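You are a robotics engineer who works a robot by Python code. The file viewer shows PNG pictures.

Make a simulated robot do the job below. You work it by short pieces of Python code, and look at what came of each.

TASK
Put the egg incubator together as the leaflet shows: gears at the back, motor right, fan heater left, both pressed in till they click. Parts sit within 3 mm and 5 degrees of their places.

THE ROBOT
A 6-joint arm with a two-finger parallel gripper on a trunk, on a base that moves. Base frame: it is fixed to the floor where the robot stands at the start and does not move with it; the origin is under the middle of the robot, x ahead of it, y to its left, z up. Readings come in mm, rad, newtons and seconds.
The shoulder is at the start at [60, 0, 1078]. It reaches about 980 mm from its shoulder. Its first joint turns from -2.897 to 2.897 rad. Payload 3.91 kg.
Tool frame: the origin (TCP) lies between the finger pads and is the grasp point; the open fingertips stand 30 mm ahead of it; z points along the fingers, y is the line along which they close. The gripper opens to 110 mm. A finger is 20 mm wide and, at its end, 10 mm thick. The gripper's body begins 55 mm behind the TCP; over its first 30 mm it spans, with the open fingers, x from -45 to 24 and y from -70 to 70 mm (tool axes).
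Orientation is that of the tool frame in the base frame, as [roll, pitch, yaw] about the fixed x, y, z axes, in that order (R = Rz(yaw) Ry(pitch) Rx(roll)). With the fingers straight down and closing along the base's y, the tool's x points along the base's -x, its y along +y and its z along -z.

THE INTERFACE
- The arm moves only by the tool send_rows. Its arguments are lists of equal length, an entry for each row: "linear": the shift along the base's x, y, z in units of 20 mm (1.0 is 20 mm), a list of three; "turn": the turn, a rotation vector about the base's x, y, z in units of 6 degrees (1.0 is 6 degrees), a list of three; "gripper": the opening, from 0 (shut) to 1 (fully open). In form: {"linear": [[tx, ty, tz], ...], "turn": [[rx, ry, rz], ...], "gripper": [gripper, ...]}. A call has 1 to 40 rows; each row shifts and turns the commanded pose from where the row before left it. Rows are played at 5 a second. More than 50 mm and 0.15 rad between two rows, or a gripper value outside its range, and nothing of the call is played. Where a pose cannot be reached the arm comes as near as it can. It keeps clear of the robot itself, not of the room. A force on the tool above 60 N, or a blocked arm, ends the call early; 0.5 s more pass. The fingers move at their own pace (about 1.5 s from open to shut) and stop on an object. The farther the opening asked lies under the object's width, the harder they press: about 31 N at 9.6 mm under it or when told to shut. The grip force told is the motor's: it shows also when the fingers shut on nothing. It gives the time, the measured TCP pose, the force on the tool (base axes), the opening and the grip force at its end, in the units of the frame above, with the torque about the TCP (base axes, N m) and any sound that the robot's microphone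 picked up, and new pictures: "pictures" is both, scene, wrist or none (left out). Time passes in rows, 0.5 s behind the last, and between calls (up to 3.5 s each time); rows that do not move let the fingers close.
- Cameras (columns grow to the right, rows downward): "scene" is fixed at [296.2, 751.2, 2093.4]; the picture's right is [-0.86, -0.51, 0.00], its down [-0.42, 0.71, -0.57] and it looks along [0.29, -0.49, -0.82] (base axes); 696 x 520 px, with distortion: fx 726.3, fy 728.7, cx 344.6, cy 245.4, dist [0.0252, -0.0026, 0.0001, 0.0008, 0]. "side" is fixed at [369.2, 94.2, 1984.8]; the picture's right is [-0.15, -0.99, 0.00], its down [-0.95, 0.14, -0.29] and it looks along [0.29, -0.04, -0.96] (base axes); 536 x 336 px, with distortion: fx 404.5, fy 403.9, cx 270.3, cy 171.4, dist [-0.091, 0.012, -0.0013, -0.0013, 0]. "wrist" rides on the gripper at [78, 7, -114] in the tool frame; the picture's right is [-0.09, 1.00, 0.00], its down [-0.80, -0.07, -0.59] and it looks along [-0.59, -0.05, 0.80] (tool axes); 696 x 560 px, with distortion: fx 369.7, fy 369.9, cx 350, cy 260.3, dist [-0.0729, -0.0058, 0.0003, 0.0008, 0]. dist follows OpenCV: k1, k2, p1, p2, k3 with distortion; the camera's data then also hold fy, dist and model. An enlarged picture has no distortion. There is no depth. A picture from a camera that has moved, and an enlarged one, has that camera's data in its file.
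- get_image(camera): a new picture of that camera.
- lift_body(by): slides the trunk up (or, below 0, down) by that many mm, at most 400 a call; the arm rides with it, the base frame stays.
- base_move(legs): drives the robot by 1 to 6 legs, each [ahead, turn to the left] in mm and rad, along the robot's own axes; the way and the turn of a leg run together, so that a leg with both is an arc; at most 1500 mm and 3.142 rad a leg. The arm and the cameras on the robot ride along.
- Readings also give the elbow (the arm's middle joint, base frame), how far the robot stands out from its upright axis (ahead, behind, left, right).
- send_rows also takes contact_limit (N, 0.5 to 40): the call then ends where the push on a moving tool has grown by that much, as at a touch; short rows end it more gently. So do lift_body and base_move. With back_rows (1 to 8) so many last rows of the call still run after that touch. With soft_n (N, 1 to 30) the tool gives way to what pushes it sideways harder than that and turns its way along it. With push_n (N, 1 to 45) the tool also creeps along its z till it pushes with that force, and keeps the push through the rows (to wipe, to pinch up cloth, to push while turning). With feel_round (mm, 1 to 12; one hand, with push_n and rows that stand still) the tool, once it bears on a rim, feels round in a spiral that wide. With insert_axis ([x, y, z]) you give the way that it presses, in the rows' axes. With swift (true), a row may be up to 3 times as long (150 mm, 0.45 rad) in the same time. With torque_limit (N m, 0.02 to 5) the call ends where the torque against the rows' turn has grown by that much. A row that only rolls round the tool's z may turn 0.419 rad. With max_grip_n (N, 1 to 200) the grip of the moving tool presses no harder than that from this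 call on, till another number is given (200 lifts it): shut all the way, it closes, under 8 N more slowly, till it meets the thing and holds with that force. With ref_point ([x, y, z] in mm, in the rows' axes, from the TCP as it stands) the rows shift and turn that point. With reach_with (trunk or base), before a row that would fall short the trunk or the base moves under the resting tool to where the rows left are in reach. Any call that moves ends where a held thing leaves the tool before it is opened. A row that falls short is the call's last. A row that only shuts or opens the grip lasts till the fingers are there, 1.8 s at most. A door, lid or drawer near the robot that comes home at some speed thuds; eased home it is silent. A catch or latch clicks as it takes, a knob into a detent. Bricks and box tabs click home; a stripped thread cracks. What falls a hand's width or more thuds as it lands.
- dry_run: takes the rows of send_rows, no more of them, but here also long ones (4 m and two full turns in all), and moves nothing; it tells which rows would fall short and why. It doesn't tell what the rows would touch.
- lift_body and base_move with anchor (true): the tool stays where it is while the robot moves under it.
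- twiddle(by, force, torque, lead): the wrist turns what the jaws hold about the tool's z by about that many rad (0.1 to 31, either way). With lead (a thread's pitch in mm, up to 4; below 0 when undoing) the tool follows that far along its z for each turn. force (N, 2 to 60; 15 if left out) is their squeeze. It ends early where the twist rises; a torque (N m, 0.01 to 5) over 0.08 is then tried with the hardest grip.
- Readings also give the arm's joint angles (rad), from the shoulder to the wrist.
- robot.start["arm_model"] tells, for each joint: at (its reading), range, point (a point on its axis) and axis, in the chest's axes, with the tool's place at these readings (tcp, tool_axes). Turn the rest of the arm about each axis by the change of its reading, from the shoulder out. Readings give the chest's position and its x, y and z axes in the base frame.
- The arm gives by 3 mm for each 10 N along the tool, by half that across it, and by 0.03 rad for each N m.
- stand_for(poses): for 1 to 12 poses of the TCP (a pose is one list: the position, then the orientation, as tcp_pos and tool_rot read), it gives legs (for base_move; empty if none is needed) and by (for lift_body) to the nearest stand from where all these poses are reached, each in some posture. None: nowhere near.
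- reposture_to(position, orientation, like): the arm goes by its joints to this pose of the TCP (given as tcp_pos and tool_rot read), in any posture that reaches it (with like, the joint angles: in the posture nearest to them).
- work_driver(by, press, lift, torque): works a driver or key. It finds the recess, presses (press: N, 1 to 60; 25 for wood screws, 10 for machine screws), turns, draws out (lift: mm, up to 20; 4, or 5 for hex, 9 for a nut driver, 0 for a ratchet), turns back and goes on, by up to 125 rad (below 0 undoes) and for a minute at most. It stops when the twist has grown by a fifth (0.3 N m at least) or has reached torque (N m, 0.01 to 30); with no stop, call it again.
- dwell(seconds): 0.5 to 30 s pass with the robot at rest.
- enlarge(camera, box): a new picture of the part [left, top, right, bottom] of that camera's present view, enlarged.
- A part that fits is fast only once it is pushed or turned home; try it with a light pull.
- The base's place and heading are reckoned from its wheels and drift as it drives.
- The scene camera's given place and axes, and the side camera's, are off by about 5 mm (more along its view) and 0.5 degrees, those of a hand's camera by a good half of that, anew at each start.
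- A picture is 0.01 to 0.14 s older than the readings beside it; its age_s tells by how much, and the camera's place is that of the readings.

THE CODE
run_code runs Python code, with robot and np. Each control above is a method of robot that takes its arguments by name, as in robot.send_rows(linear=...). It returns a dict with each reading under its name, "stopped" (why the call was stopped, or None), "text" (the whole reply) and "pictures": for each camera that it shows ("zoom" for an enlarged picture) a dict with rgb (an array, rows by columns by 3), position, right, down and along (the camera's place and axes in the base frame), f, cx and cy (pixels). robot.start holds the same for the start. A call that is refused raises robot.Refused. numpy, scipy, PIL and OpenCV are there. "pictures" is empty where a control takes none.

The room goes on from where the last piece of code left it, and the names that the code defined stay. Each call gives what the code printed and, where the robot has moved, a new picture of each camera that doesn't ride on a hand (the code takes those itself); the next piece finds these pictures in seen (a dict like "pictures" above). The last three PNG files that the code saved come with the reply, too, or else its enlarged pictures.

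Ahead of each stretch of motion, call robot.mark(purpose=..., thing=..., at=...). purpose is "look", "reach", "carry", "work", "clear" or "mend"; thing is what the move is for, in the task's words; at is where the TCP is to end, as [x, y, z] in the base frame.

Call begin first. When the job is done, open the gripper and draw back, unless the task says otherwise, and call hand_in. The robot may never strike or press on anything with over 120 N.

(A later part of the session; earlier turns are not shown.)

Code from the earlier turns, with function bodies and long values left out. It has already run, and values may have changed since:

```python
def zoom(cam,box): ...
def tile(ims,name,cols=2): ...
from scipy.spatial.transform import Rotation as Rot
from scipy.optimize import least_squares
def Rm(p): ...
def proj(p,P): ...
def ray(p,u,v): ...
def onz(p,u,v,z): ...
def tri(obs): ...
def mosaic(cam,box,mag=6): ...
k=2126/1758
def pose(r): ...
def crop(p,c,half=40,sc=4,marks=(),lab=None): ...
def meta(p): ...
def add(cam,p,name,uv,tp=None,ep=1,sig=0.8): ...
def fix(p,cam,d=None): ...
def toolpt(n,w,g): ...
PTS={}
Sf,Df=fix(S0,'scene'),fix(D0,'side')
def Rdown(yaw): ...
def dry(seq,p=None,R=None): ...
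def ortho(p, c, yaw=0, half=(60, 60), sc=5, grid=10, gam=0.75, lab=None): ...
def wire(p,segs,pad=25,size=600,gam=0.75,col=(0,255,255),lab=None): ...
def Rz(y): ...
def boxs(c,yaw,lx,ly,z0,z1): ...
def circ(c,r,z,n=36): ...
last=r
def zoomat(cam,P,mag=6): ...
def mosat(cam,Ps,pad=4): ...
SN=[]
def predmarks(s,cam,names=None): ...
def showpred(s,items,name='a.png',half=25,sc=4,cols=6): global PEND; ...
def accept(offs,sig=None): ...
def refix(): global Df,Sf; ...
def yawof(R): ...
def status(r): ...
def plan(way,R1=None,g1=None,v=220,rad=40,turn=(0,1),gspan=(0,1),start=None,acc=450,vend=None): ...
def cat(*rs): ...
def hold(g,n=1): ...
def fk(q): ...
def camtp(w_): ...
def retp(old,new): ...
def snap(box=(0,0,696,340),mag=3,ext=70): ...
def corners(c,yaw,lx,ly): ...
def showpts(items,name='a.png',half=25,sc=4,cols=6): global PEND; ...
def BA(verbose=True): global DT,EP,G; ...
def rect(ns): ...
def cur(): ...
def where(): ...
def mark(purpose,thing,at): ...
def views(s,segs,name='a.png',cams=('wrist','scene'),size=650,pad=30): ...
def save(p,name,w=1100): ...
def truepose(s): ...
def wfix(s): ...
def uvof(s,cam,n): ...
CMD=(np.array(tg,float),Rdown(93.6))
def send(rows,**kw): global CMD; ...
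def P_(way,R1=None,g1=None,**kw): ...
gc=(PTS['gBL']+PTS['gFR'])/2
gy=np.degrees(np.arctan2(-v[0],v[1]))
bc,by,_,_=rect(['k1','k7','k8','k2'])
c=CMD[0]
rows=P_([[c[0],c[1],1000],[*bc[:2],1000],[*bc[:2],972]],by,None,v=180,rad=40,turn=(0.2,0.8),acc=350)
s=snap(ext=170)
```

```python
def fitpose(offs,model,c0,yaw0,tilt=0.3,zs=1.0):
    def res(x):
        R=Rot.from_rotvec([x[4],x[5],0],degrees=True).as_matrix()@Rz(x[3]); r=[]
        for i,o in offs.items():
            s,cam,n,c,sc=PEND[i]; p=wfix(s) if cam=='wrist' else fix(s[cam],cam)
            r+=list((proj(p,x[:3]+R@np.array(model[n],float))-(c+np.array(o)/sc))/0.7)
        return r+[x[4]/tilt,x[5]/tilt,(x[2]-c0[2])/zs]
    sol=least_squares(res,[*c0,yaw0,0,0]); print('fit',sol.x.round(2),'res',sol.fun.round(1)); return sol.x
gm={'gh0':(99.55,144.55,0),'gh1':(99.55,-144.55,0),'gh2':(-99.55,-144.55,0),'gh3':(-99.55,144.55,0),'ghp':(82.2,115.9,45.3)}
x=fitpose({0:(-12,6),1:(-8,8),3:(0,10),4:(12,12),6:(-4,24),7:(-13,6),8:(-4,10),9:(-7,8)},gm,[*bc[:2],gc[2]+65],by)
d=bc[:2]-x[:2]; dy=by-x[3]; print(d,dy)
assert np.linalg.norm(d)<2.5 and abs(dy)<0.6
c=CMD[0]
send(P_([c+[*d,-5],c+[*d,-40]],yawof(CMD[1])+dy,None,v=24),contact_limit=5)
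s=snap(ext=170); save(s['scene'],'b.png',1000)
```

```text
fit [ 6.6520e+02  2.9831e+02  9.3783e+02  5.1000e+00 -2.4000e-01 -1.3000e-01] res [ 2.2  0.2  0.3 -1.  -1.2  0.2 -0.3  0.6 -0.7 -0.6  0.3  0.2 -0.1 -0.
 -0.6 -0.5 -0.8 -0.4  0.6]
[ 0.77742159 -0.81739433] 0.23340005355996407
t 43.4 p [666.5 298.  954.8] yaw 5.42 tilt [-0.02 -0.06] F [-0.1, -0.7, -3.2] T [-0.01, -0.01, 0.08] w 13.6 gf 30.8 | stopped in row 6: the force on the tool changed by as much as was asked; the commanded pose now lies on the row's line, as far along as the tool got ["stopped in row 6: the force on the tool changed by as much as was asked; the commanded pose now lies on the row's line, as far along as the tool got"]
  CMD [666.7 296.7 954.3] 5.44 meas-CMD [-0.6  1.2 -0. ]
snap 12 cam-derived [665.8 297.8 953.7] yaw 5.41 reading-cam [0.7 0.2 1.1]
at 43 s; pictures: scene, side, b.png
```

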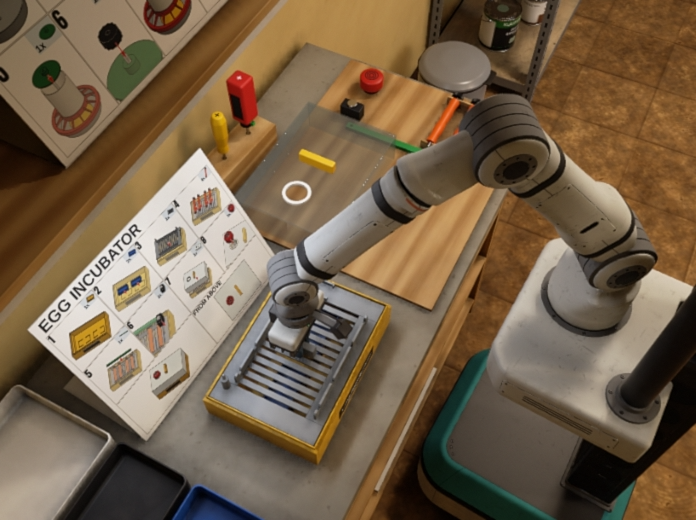

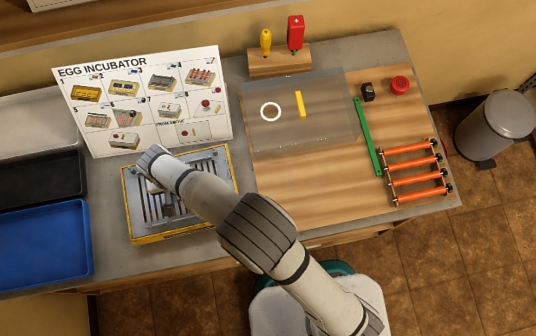

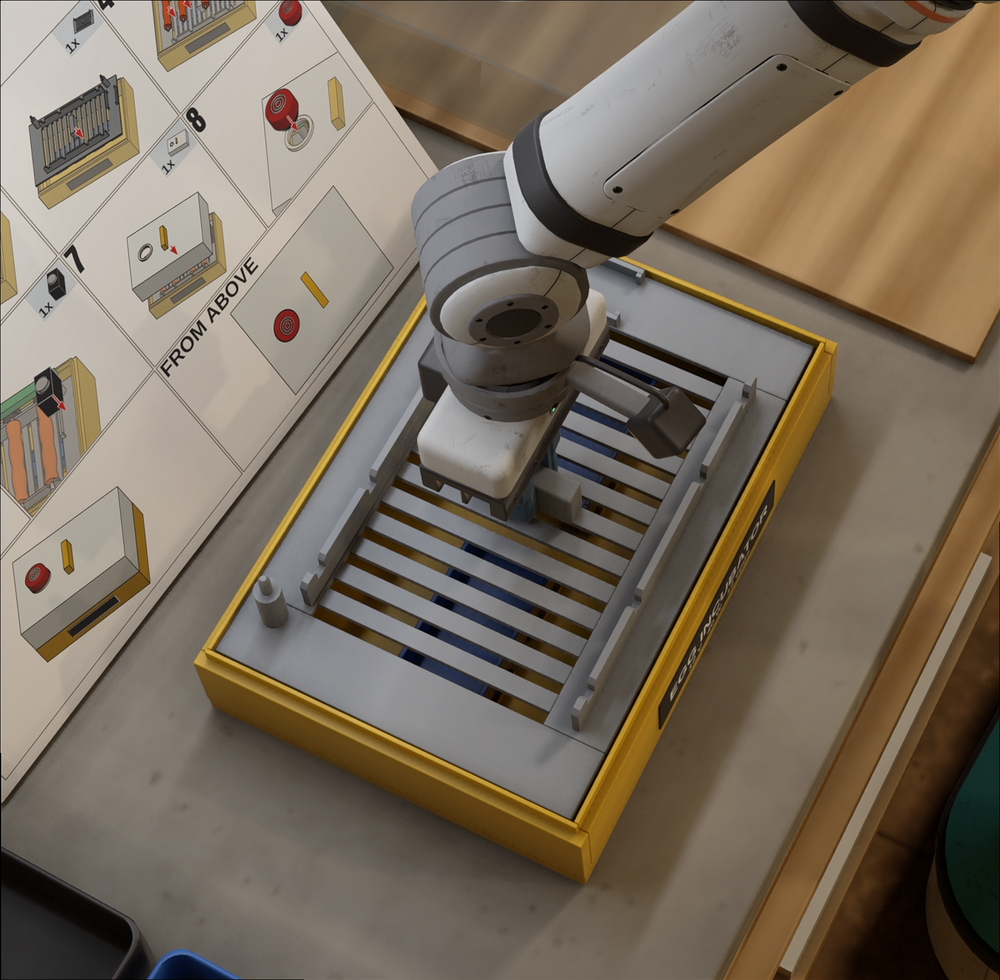

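```python
ims=[]
for cam in('side','scene'):
    for a,b in((1,1),(1,-1),(-1,-1),(-1,1)):
        ims.append(ortho(fix(s[cam],cam),np.array([*bc[:2],920.3])+Rz(by)@[a*99.55,b*144.55,0],by,(18,18),9,grid=100,lab='%s %d %d'%(cam,a,b)))
for cam,p in(('side',Df),('scene',Sf)):
    for a,b in((1,1),(1,-1),(-1,-1),(-1,1)):
        ims.append(ortho(p,np.array([*bc[:2],920.3])+Rz(by)@[a*99.55,b*144.55,0],by,(18,18),9,grid=100,lab='start %s %d %d'%(cam,a,b)))
tile(ims,'a.png',4)
```

```text
at 43 s; pictures: a.png
```

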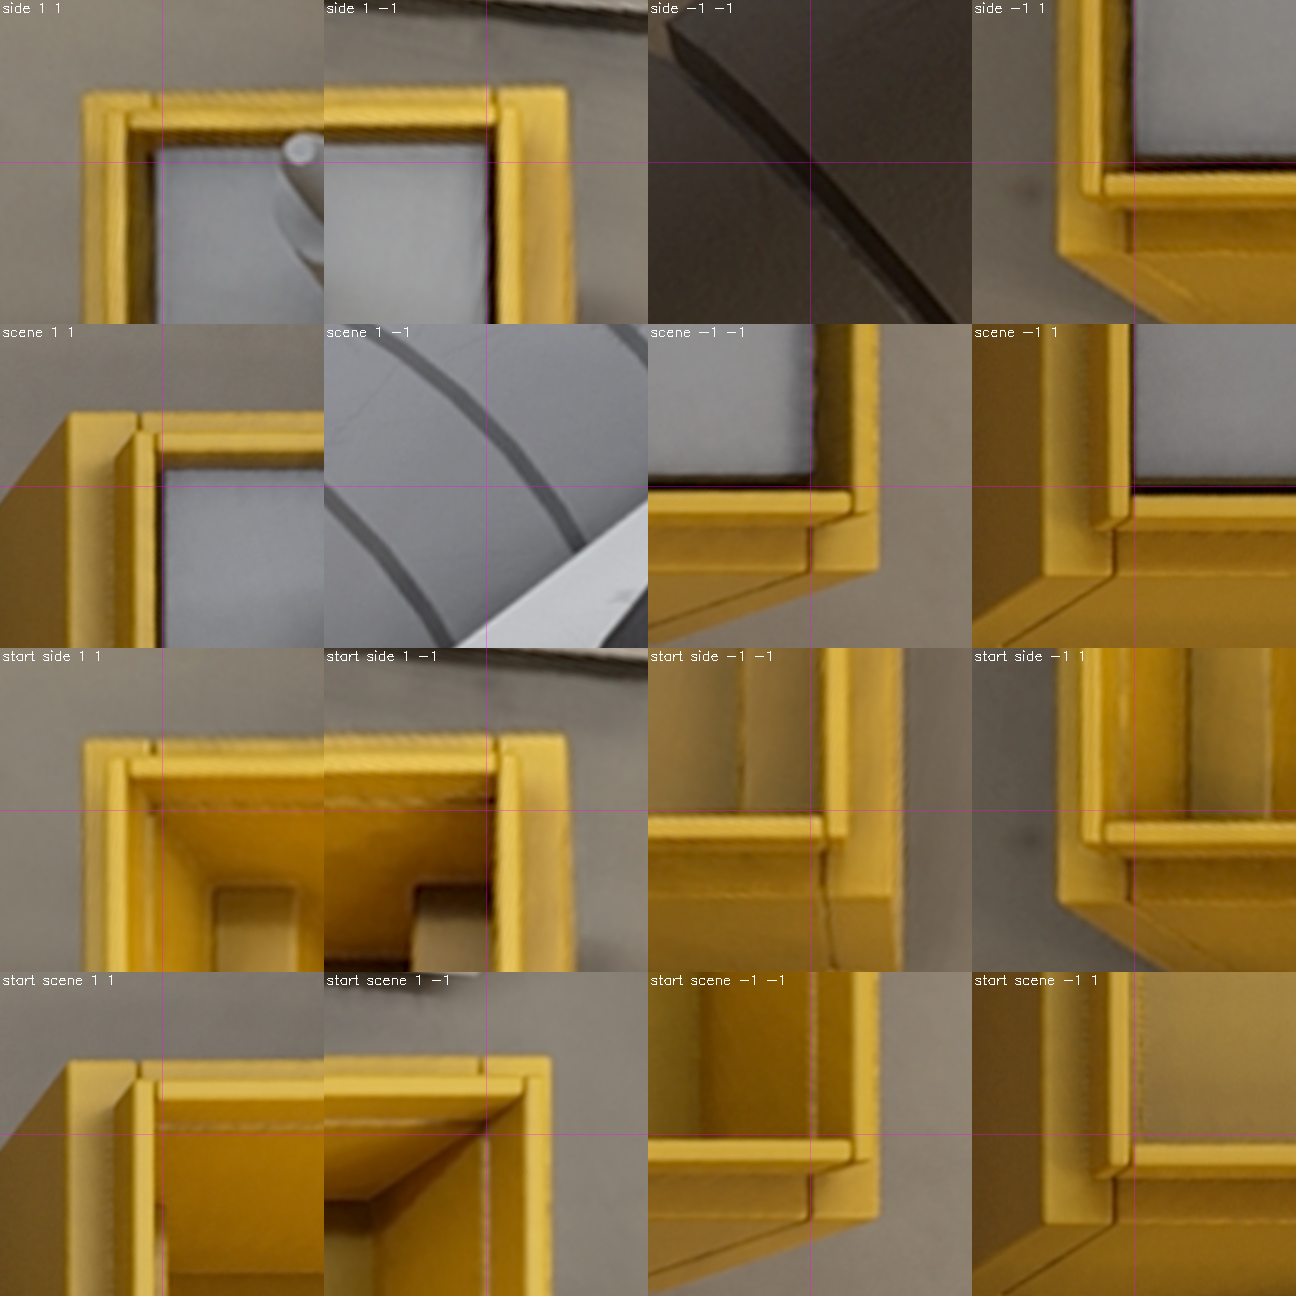

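```python
c=CMD[0]
send(P_([c+[-1.2,-0.2,-0.5],c+[-1.2,-0.2,-23]],None,None,v=24,rad=2),contact_limit=6)
s=snap(ext=170)
zt=s['tp'][0][2]-33.5
for i,P in enumerate(corners([*bc[:2],zt],by,199.1,289.1)): PTS['gh%d'%i]=P
PTS['ghp']=np.array([*bc[:2],zt])+Rz(by)@[82.2,115.9,45.3];PTS['ghq']=np.array([*bc[:2],zt])+Rz(by)@[82.2,-115.9,45.3]
showpts([(s,c,n) for n in['gh0','gh1','gh2','gh3','ghp','ghq'] for c in('scene','side')],half=20,sc=5)
save(s['scene'],'b.png',900)
```

```text
t 45.5 p [665.3 296.7 933.1] yaw 5.42 tilt [0.01 0.23] F [0.1, 0.1, -0.3] T [0.06, -0.17, 0.02] w 13.6 gf 31.2 | stopped in row 6: the force on the tool changed by as much as was asked; the commanded pose now lies on the row's line, as far along as the tool got ["stopped in row 6: the force on the tool changed by as much as was asked; the commanded pose now lies on the row's line, as far along as the tool got"]
  CMD [665.5 296.5 933.3] 5.44 meas-CMD [-0.9  0.4 -0. ]
snap 13 cam-derived [664.1 297.  933.6] yaw 5.45 reading-cam [ 1.2 -0.3 -0.5]
at 45 s; pictures: scene, side, a.png, b.png
```

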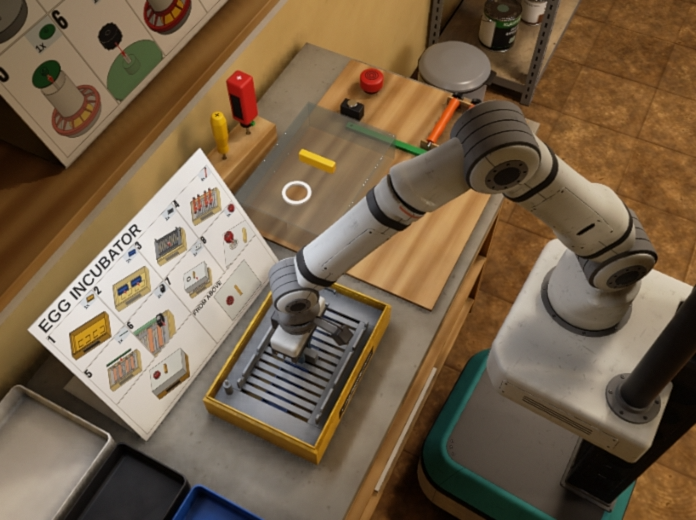

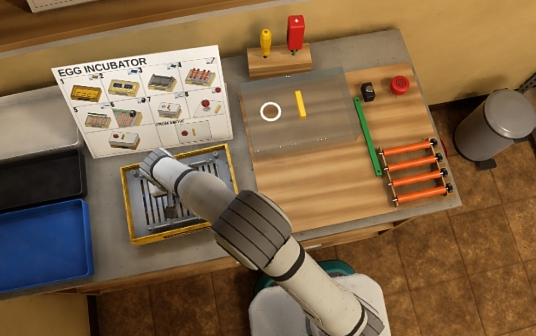

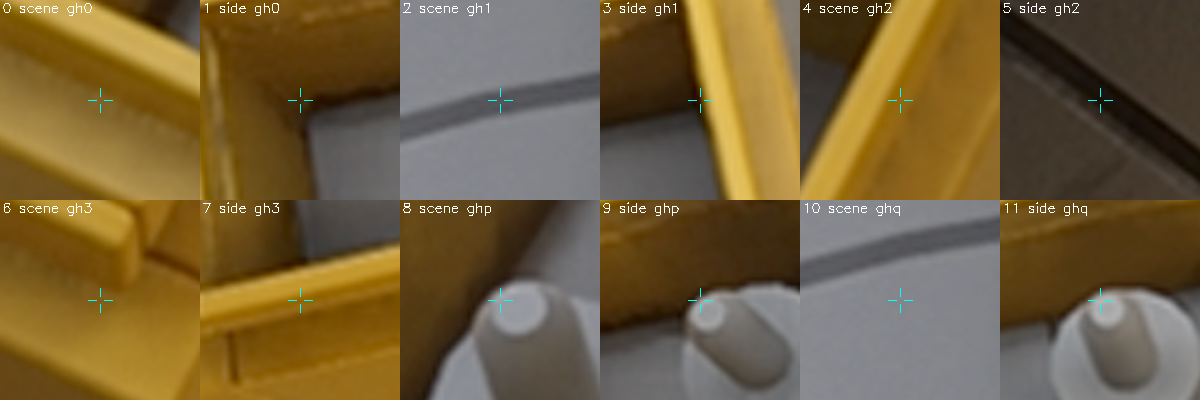

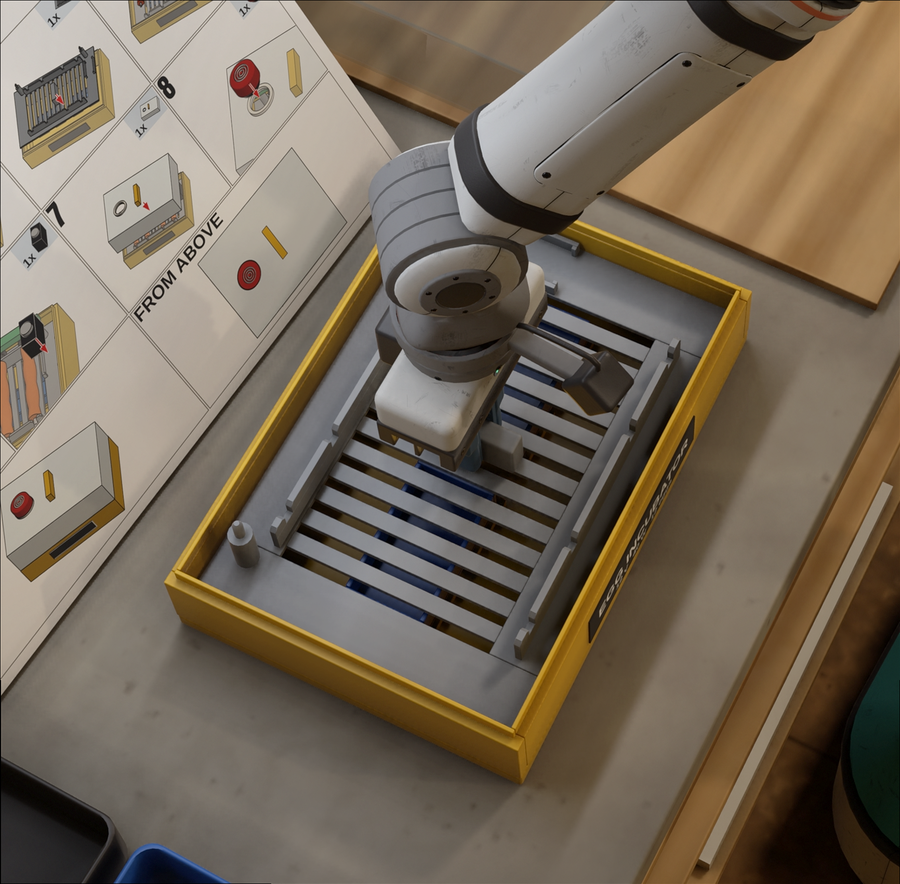

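```python
for n,d,s_ in [('r1',(1646,617),(1179,502)),('r2',(1674,708),(1277,539)),('r3',(1703,801),(1378,574)),('r4',(1732,897),(1476,611))]:
    P,e=tri([(Df,*d),(Sf,s_[0]*k,s_[1]*k)]); print(n,P.round(1),np.round(e[0],1))
tile([ortho(p,(648,-378,891),3.7,(105,105),3.7) for p in (Df,Sf,wfix(SN[5]),wfix(SN[0]))],'a.png',2)
```

```text
r1 [ 706.2 -277.9  885.1] 0.6
r2 [ 659.2 -281.2  884.6] 0.3
r3 [ 611.6 -283.7  886.9] 0.0
r4 [ 565.3 -286.7  886.4] 0.5
at 45 s; pictures: a.png
```

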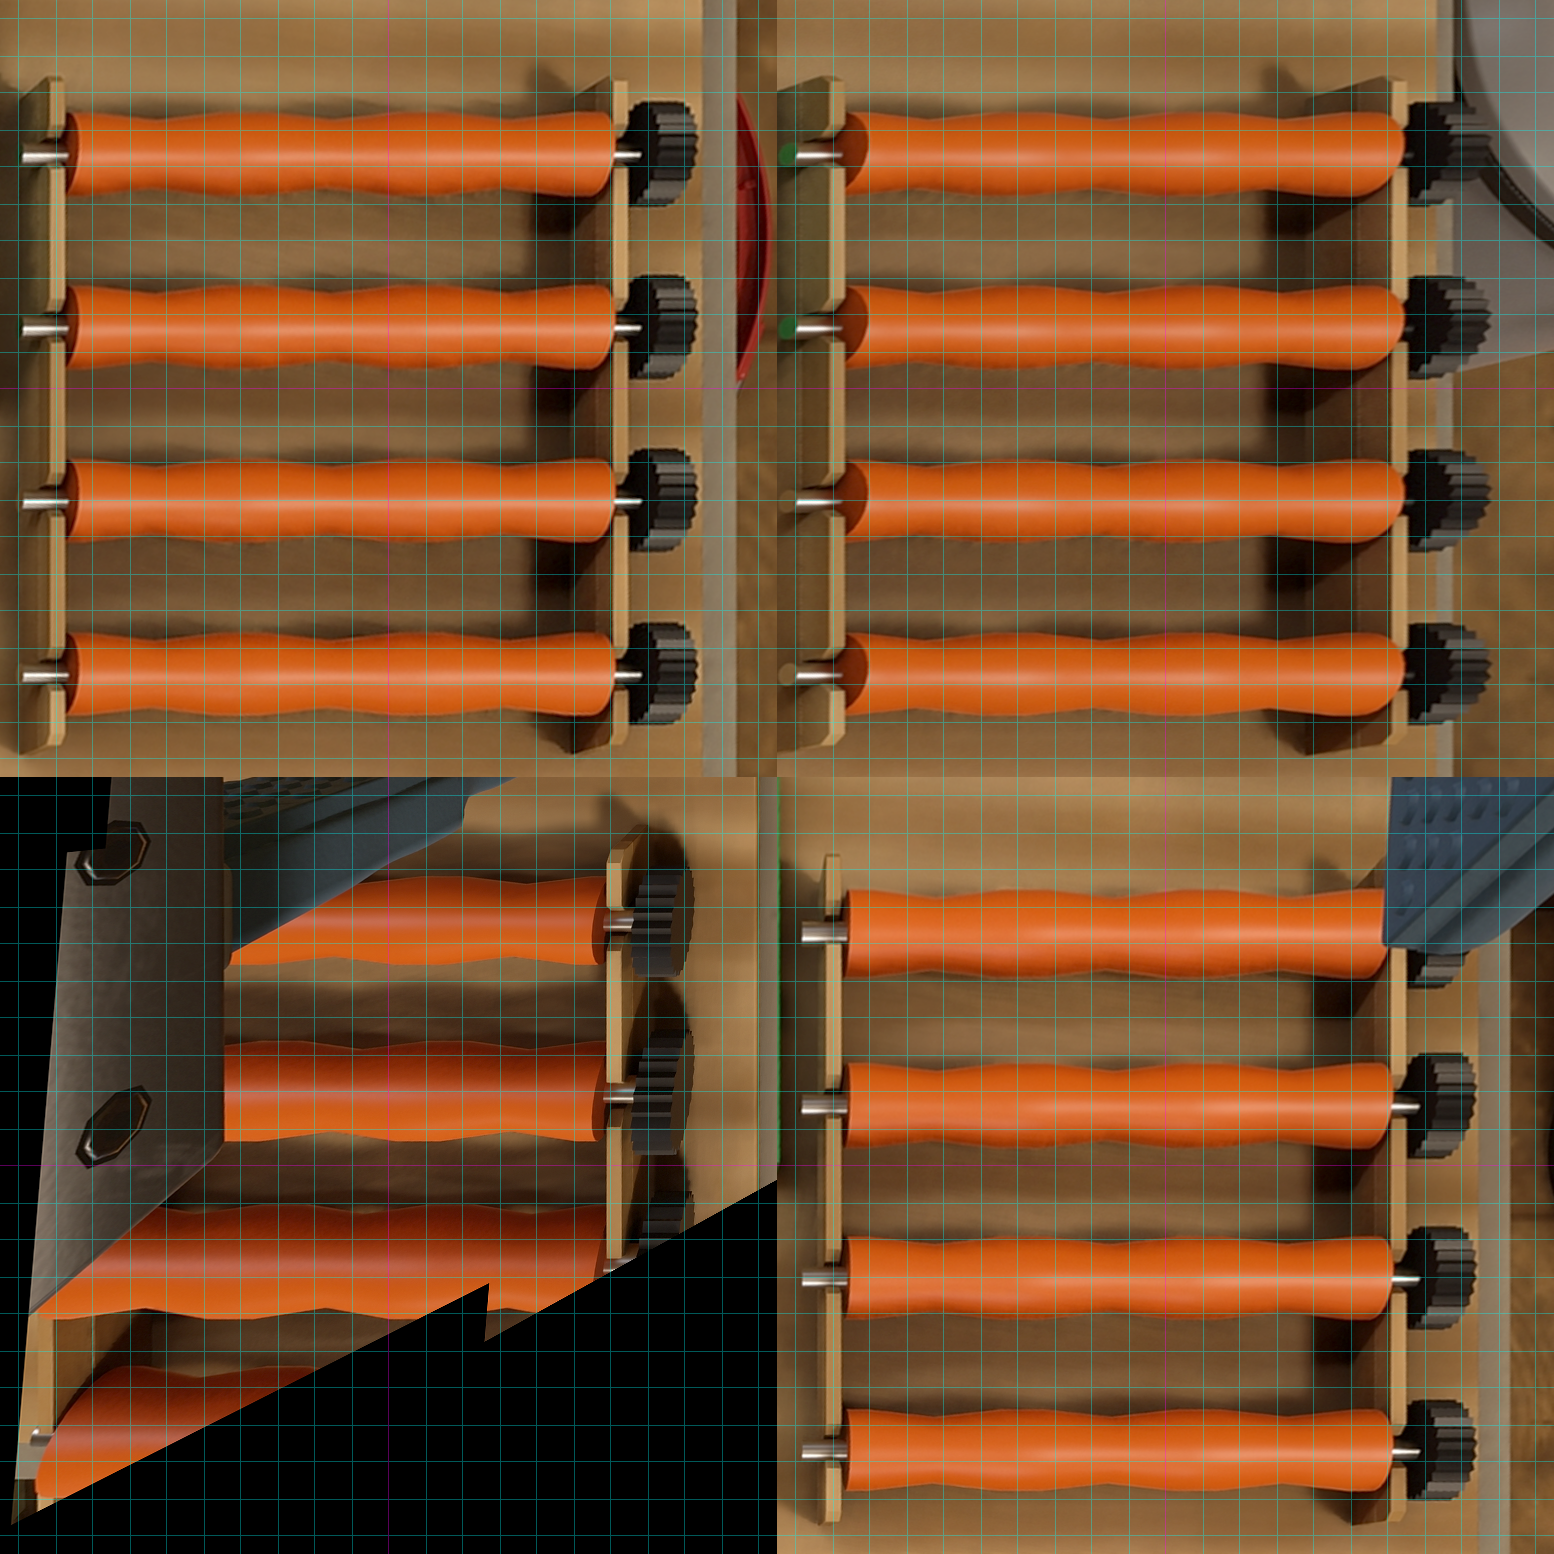

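```python
RP=[np.array([648,-378,885.5])+Rz(3.7)@[x_,13.4,0] for x_ in(-77.1,-30.1,16.8,63.6)]; print(np.round(RP,1))
c=CMD[0]
mark('clear','grid',c)
send(hold(32,1))
rows=P_([[c[0],c[1],1010],[*RP[0][:2],1000],[*RP[0][:2],945]],-86.3,32,v=240,rad=50,turn=(0.08,0.9))
print(len(rows['linear']),robot.dry_run(**rows)['text'])
mark('reach','first roller',[*RP[0][:2],908])
send(rows); s=snap(ext=100)
def basepics():
    Ps=[np.array([*bc[:2],z])+Rz(by)@[a*112,b*156,0] for a in(1,-1) for b in(1,-1) for z in(862,1000)]
    return dict(scene=mosat('scene',Ps),side=mosat('side',Ps),tp=None,w=0)
BP=basepics()
showpts([(BP,c,n) for n in['gh0','gh1','ghp','ghq'] for c in('scene','side')],half=20,sc=5,cols=4)
tile([ortho(fix(s[c],c),RP[0],3.7,(35,105),5,grid=10,lab=c) for c in('wrist','scene')],'b.png',1)
```

```text
[[ 570.2 -369.6  885.5]
 [ 617.1 -366.6  885.5]
 [ 663.9 -363.5  885.5]
 [ 710.6 -360.5  885.5]]
t 46.2 p [665.4 296.8 933. ] yaw 5.42 tilt [0.01 0.23] F [-0.3, -0.5, -0.1] T [-0.02, 0.01, -0.01] w 31.5 gf 0.0 | None ['mean force: [-0.2, -0.19, -0.67]']
  CMD [665.5 296.5 933.3] 5.44 meas-CMD [-0.8  0.5 -0.1]
21 every row is in reach
t 50.8 p [ 568.8 -370.5  945.1] yaw -86.03 tilt [-0.35  0.01] F [0.1, 0.5, -0.4] T [0.0, 0.05, 0.0] w 31.5 gf 0.1 | None []
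  CMD [ 570.2 -369.6  945. ] -86.30 meas-CMD [-1.7 -0.9 -0.4]
snap 14 cam-derived [ 568.1 -370.6  944.1] yaw -86.03 reading-cam [0.7 0.1 1. ]
at 51 s; pictures: scene, side, a.png, b.png
```

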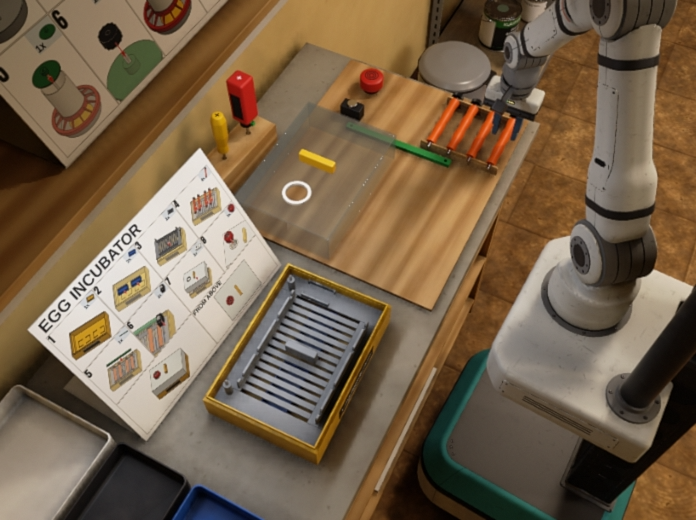

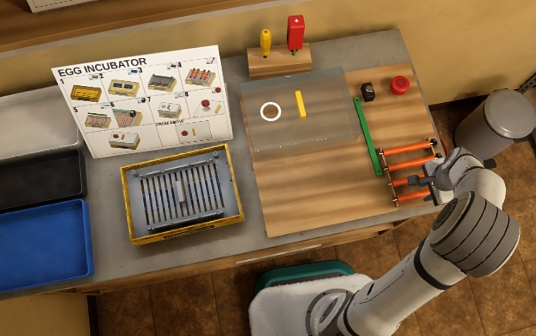

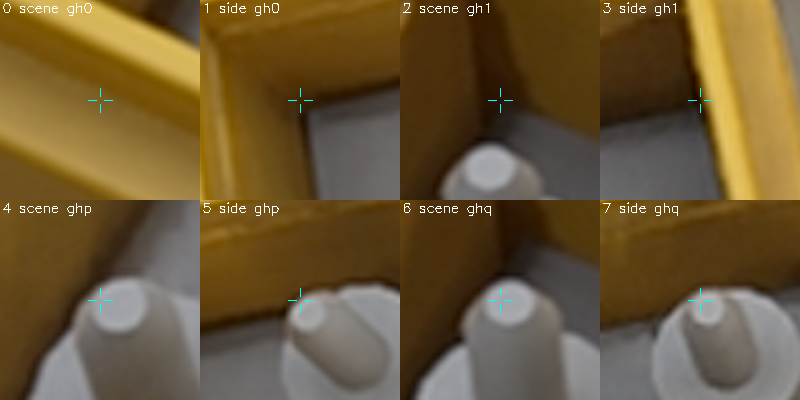

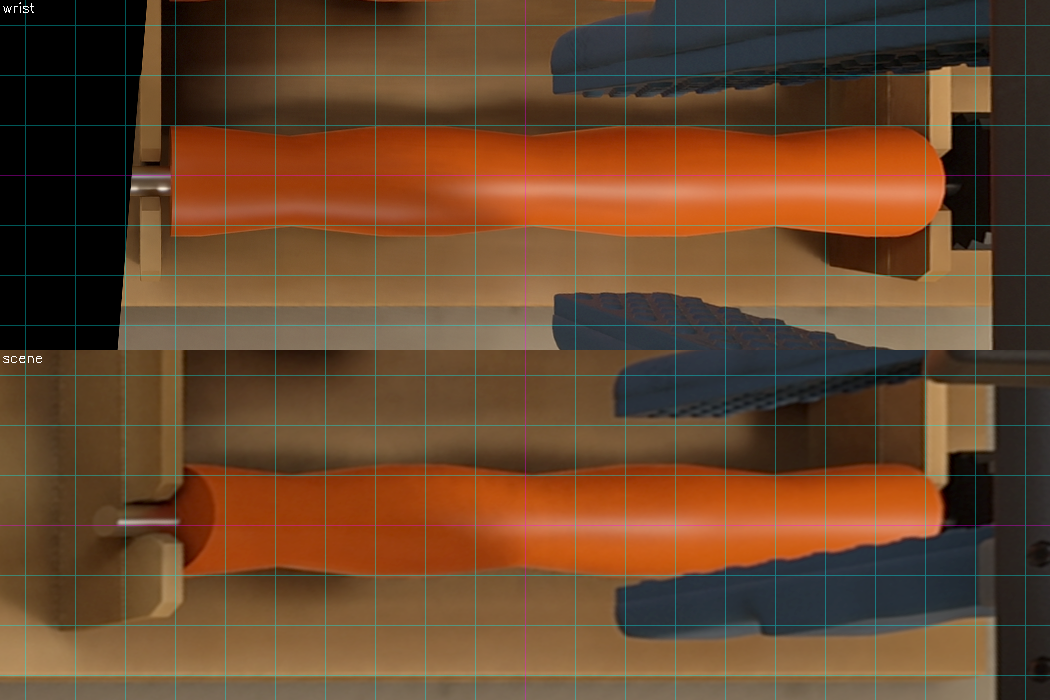

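```python
gm['ghq']=(82.2,-115.9,45.3)
x=fitpose({1:(7,13),4:(19,6),5:(8,14),6:(10,3),7:(8,11)},gm,[*bc[:2],900],by,tilt=0.1)
GC=x[:3].copy();GY=x[3]
def gp(a,b,z=0): return GC+Rz(GY)@np.array([a,b,z],float)
NP=[gp(-5.95,y_,18) for y_ in(89.9,38.05,-38.05,-89.9)]; print(np.round(NP,1))
c=CMD[0]
send(cat(P_([[c[0]+0.9,c[1]-0.1,908.5]],-86.4,32,v=90),hold(0,2)))
sg=snap(ext=100)
assert 17<last['gripper_width']<23
c=CMD[0]
rows=P_([[c[0],c[1],1010],[*NP[0][:2],1010],[*NP[0][:2],956]],GY,None,v=220,rad=40,turn=(0.08,0.85))
mark('carry','first roller',[*NP[0][:2],940])
send(rows); s=snap(ext=120)
def rollview(s,i,name='a.png'):
    z=s['tp'][0][2]-21.5
    tile([ortho(fix(s[c],c),[*NP[i][:2],zz],GY+90,(24,105),6,grid=10,lab='%s z=%.0f'%(c,zz)) for c in('wrist','scene') for zz in(z,GC[2]+23.5)],name,1)
rollview(s,0)
```

```text
fit [ 6.6513e+02  2.9710e+02  8.9958e+02  5.4100e+00 -1.0000e-02  2.0000e-02] res [-0.2 -0.3  0.5  0.1  0.1 -0.4  0.6  0.4 -0.5 -1.  -0.1  0.2 -0.4]
[[650.7 386.  917.6]
 [655.6 334.4 917.6]
 [662.8 258.7 917.6]
 [667.7 207.  917.6]]
t 52.9 p [ 571.3 -369.7  908.4] yaw -86.44 tilt [-0.34 -0.04] F [1.2, 0.6, 0.3] T [-0.02, -0.03, -0.06] w 20.0 gf 31.2 | None ['mean force: [1.37, 1.08, 0.56]']
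  CMD [ 571.1 -369.7  908.5] -86.40 meas-CMD [ 0.6  0.4 -0.8]
snap 15 cam-derived [ 572.1 -368.9  907.1] yaw -86.54 reading-cam [-0.8 -0.8  1.3]
t 58.2 p [649.9 386.1 955.2] yaw 5.48 tilt [ 0.15 -0.04] F [0.5, -0.1, 0.0] T [-0.02, 0.03, -0.01] w 20.0 gf 30.9 | None []
  CMD [650.7 386.  956. ] 5.41 meas-CMD [-0.7 -0.3 -0.4]
snap 16 cam-derived [650.2 385.4 956.1] yaw 5.41 reading-cam [-0.3  0.7 -0.9]
at 58 s; pictures: scene, side, a.png
```

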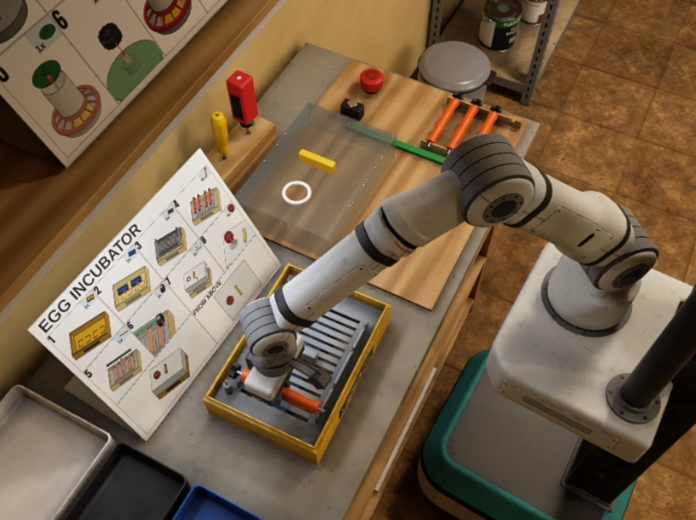

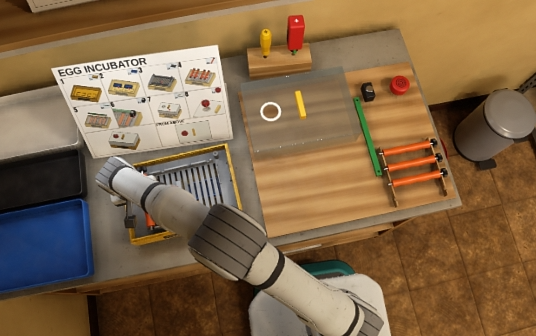

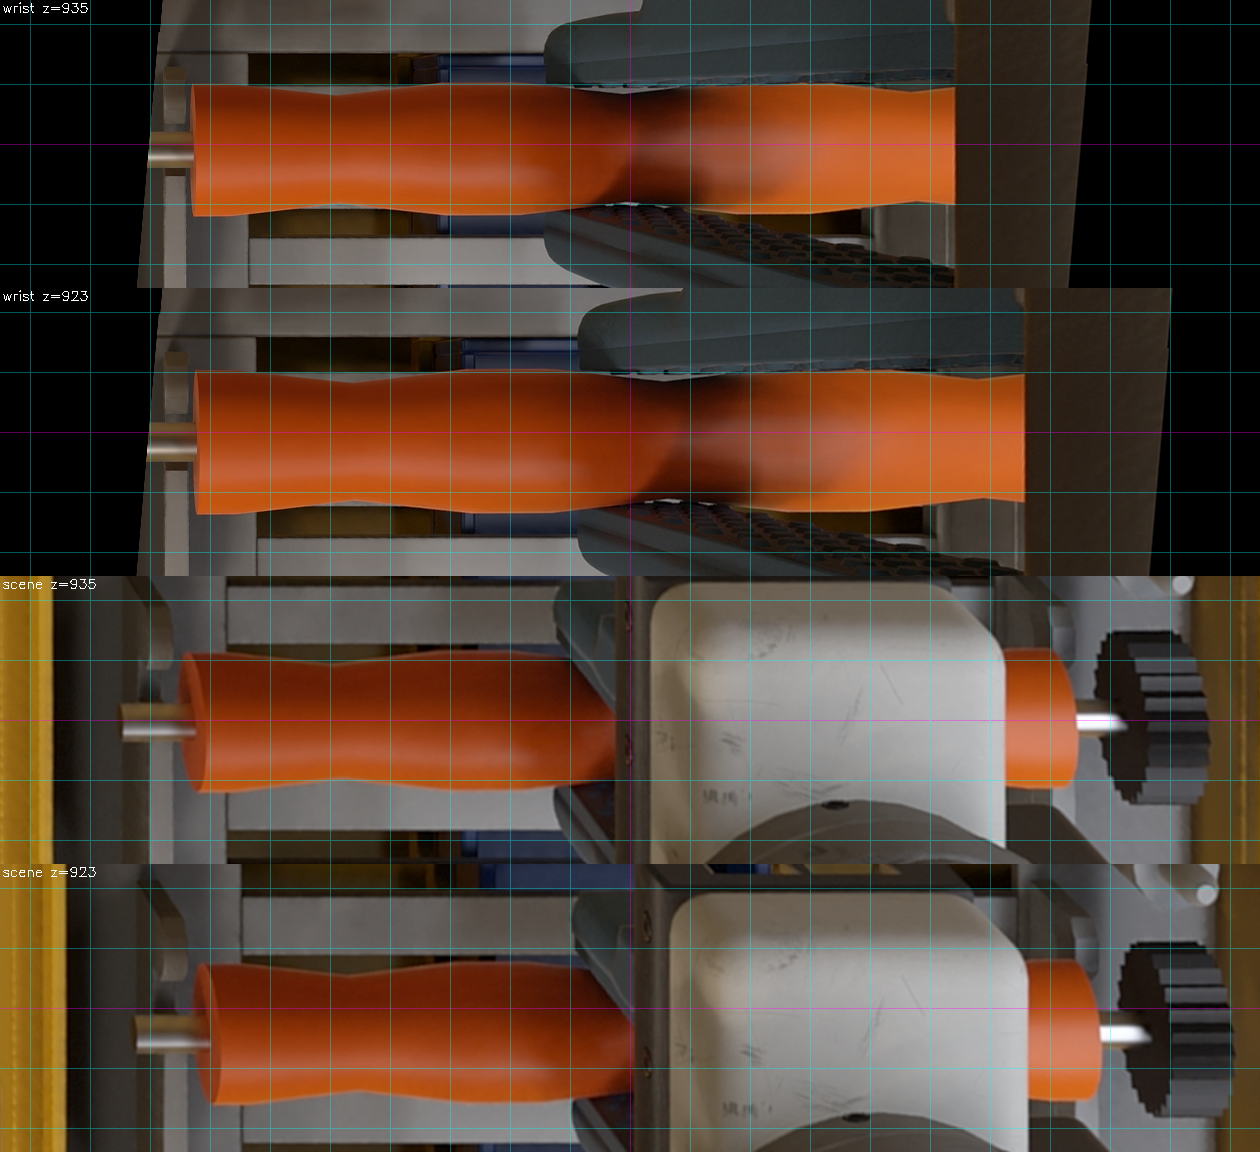

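```python
c=CMD[0]; d=Rz(GY)@[0.9,0.3,0]
send(P_([c+d+[0,0,-4],c+d+[0,0,-19]],None,None,v=24),contact_limit=4)
s=snap(ext=120); rollview(s,0)
```

```text
t 59.6 p [651.4 386.4 937.9] yaw 5.48 tilt [ 0.18 -0.27] F [0.5, -0.5, 0.0] T [-0.02, -0.04, 0.04] w 20.0 gf 31.2 | None []
  CMD [651.6 386.4 937. ] 5.41 meas-CMD [-0.3 -0.5  0.6]
snap 17 cam-derived [651.3 385.4 937.2] yaw 5.43 reading-cam [0.1 1.  0.7]
at 60 s; pictures: scene, side, a.png
```

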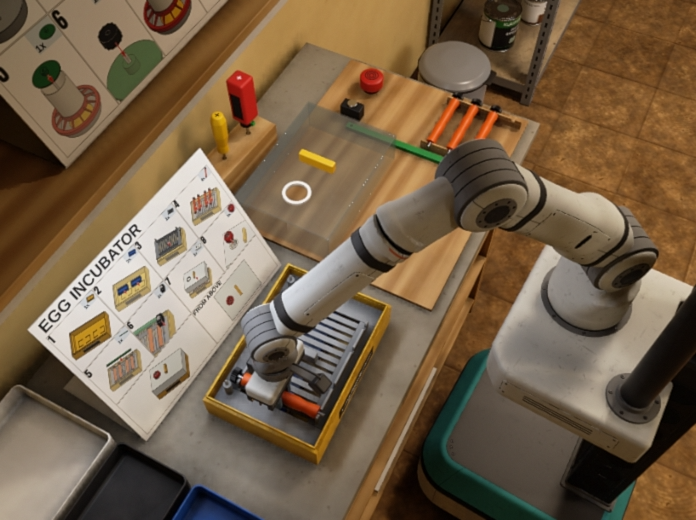

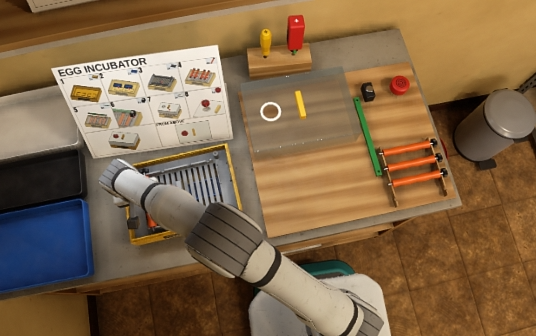

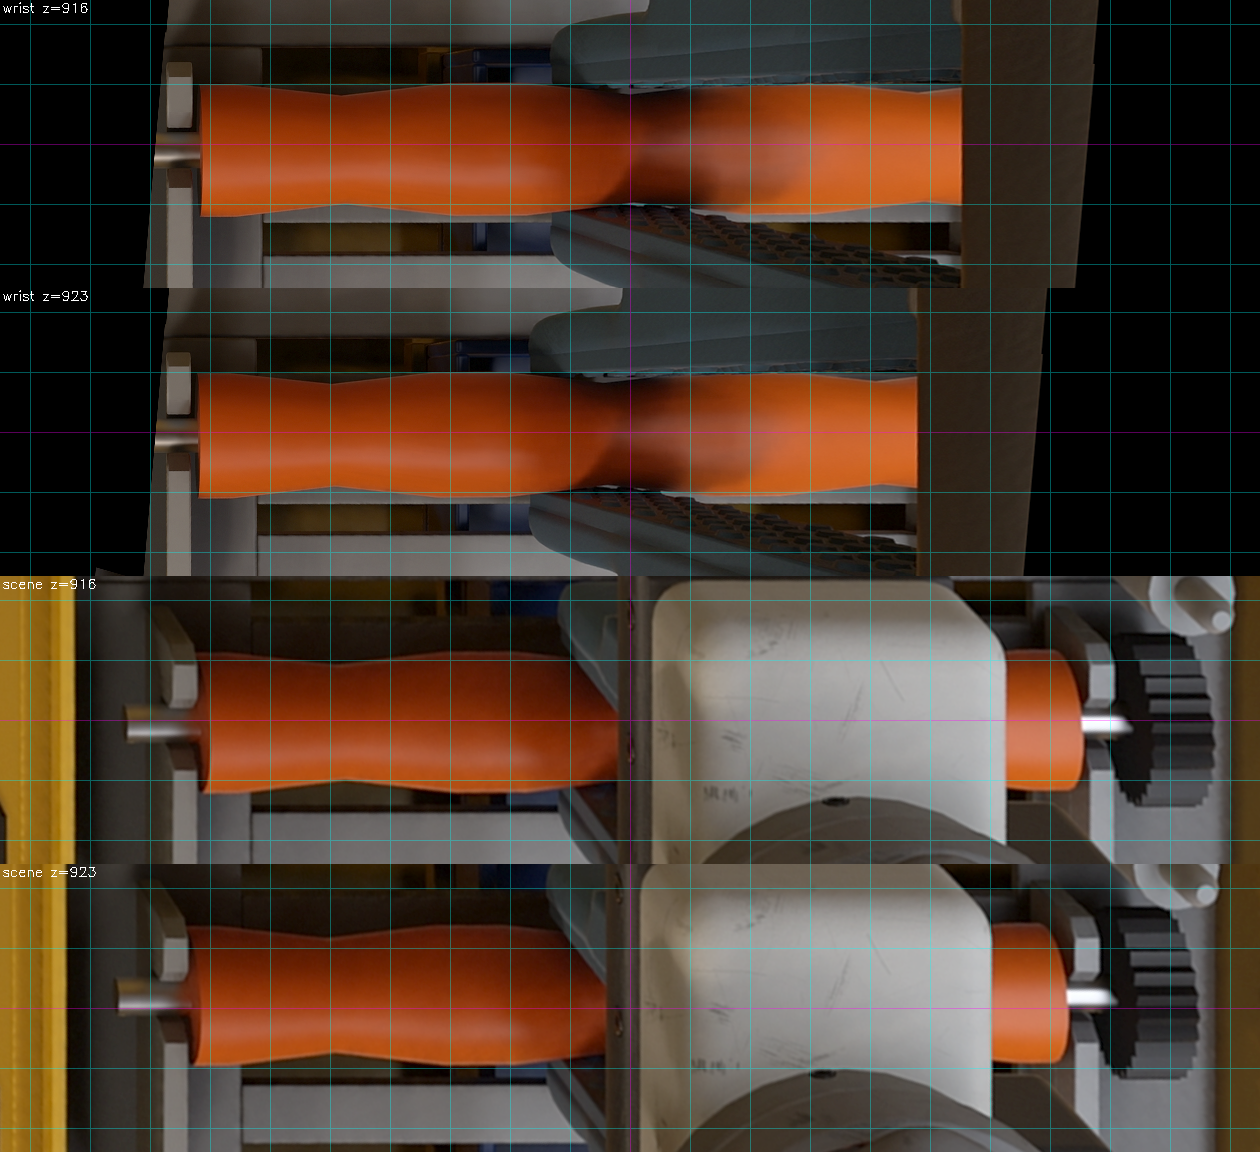

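```python
c=CMD[0]
send(P_([c+[0,0,-3.5]],None,None,v=12),contact_limit=3)
zr=CMD[0][2]
def to_roller(i,prev,name):
    c=CMD[0]
    mark('clear',prev,c)
    send(hold(31,1))
    rows=P_([[c[0],c[1],1005],[*RP[i][:2],1000],[*RP[i][:2],940]],-86.4,32,v=240,rad=45,turn=(0.08,0.9))
    mark('reach',name,[*RP[i][:2],908])
    send(rows); s=snap(ext=100)
    tile([ortho(fix(s[c],c),RP[i],3.7,(25,105),5,grid=10,lab=c) for c in('wrist','scene')],'b.png',1)
    return s
RP=[p+[0.8,0,0] for p in RP]
s=to_roller(1,'first roller','second roller')
BP=basepics()
def baseview(z,name='a.png',sc=2.6): tile([ortho(fix(BP[c],c),[*GC[:2],z],GY,(112,156),sc,grid=0) for c in('side','scene')],name,2)
baseview(916)
```

```text
t 60.5 p [651.4 386.5 937.9] yaw 5.48 tilt [ 0.18 -0.27] F [-0.8, -0.5, 0.9] T [0.01, -0.11, 0.0] w 20.0 gf 31.5 | stopped in row 2: the force on the tool changed by as much as was asked; the commanded pose now lies on the row's line, as far along as the tool got ["stopped in row 2: the force on the tool changed by as much as was asked; the commanded pose now lies on the row's line, as far along as the tool got"]
  CMD [651.6 386.4 937. ] 5.41 meas-CMD [-0.3 -0.4  0.6]
t 61.3 p [651.6 386.5 937.6] yaw 5.48 tilt [ 0.16 -0.16] F [0.0, 0.5, -0.1] T [0.04, 0.01, 0.01] w 31.0 gf 0.0 | None ['mean force: [0.15, -0.01, 0.19]']
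  CMD [651.6 386.4 937. ] 5.41 meas-CMD [-0.1 -0.4  0.3]
t 66.1 p [ 616.7 -366.1  941.3] yaw -86.38 tilt [-0.22 -0.16] F [-0.2, 0.4, -0.1] T [0.02, 0.02, 0.01] w 31.0 gf 0.1 | None []
  CMD [ 617.9 -366.6  940. ] -86.40 meas-CMD [-1.3  0.4  1. ]
snap 18 cam-derived [ 616.4 -366.2  940.8] yaw -86.48 reading-cam [0.3 0.1 0.5]
at 66 s; pictures: scene, side, b.png, a.png
```

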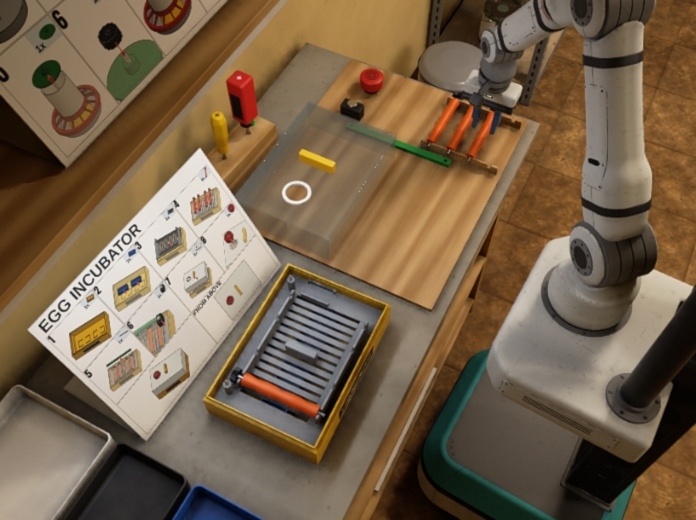

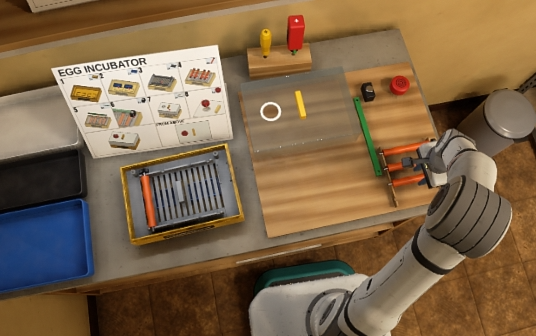

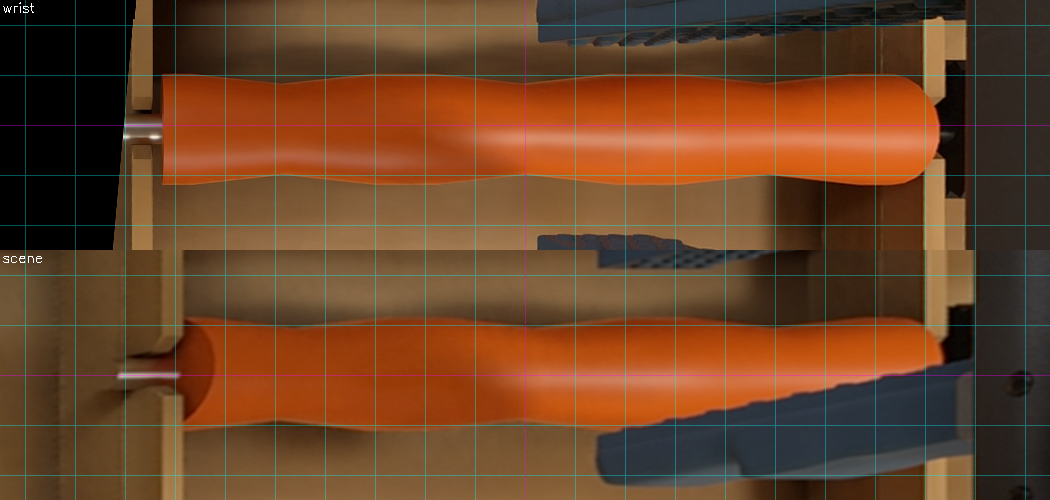

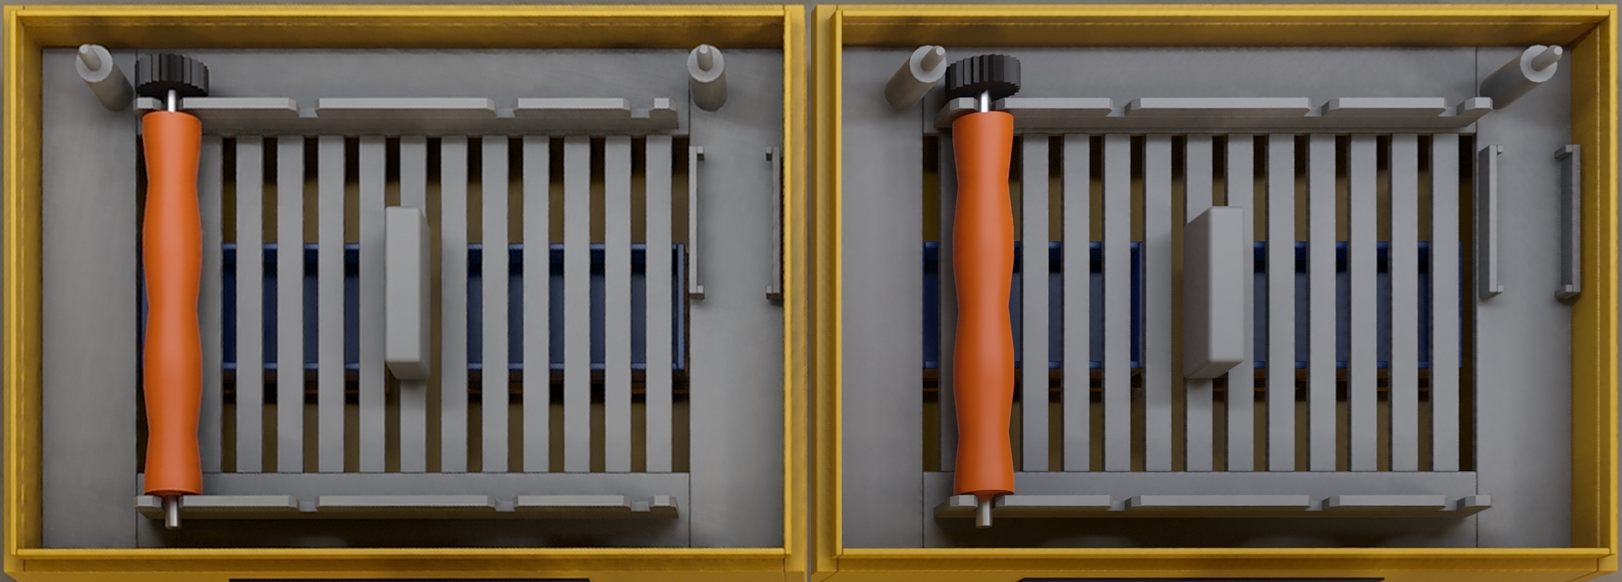

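```python
def fetch_roller(i,name,dx=0,dy=0):
    c=CMD[0]
    send(cat(P_([[c[0]+dx,c[1]+dy,908.5]],-86.4,None,v=90),hold(0,2)))
    assert 17<last['gripper_width']<23 and not last['stopped']
    c=CMD[0]; t=NP[i][:2]+[0.7,0.2]
    rows=P_([[c[0],c[1],1010],[*t,1010],[*t,954]],GY,None,v=220,rad=40,turn=(0.08,0.85))
    mark('carry',name,[*t,937.5])
    send(rows); s=snap(ext=120); rollview(s,i); return s
s=fetch_roller(1,'second roller',0.0,0.0)
```

```text
t 68.2 p [ 617.9 -366.9  908.8] yaw -86.38 tilt [-0.22 -0.16] F [2.7, 0.6, 0.1] T [0.06, -0.01, -0.02] w 20.0 gf 31.0 | None ['mean force: [1.69, 0.59, -0.03]']
  CMD [ 617.9 -366.6  908.5] -86.40 meas-CMD [-0.5 -0.5  0.8]
t 73.3 p [655.9 335.1 954.3] yaw 5.48 tilt [ 0.1  -0.11] F [0.7, -0.1, -0.3] T [0.0, 0.01, -0.01] w 20.0 gf 31.2 | None []
  CMD [656.3 334.6 954. ] 5.41 meas-CMD [-1.2  1.   0.2]
snap 19 cam-derived [654.4 336.2 954.1] yaw 5.48 reading-cam [ 1.5 -1.1  0.2]
at 73 s; pictures: scene, side, a.png
```

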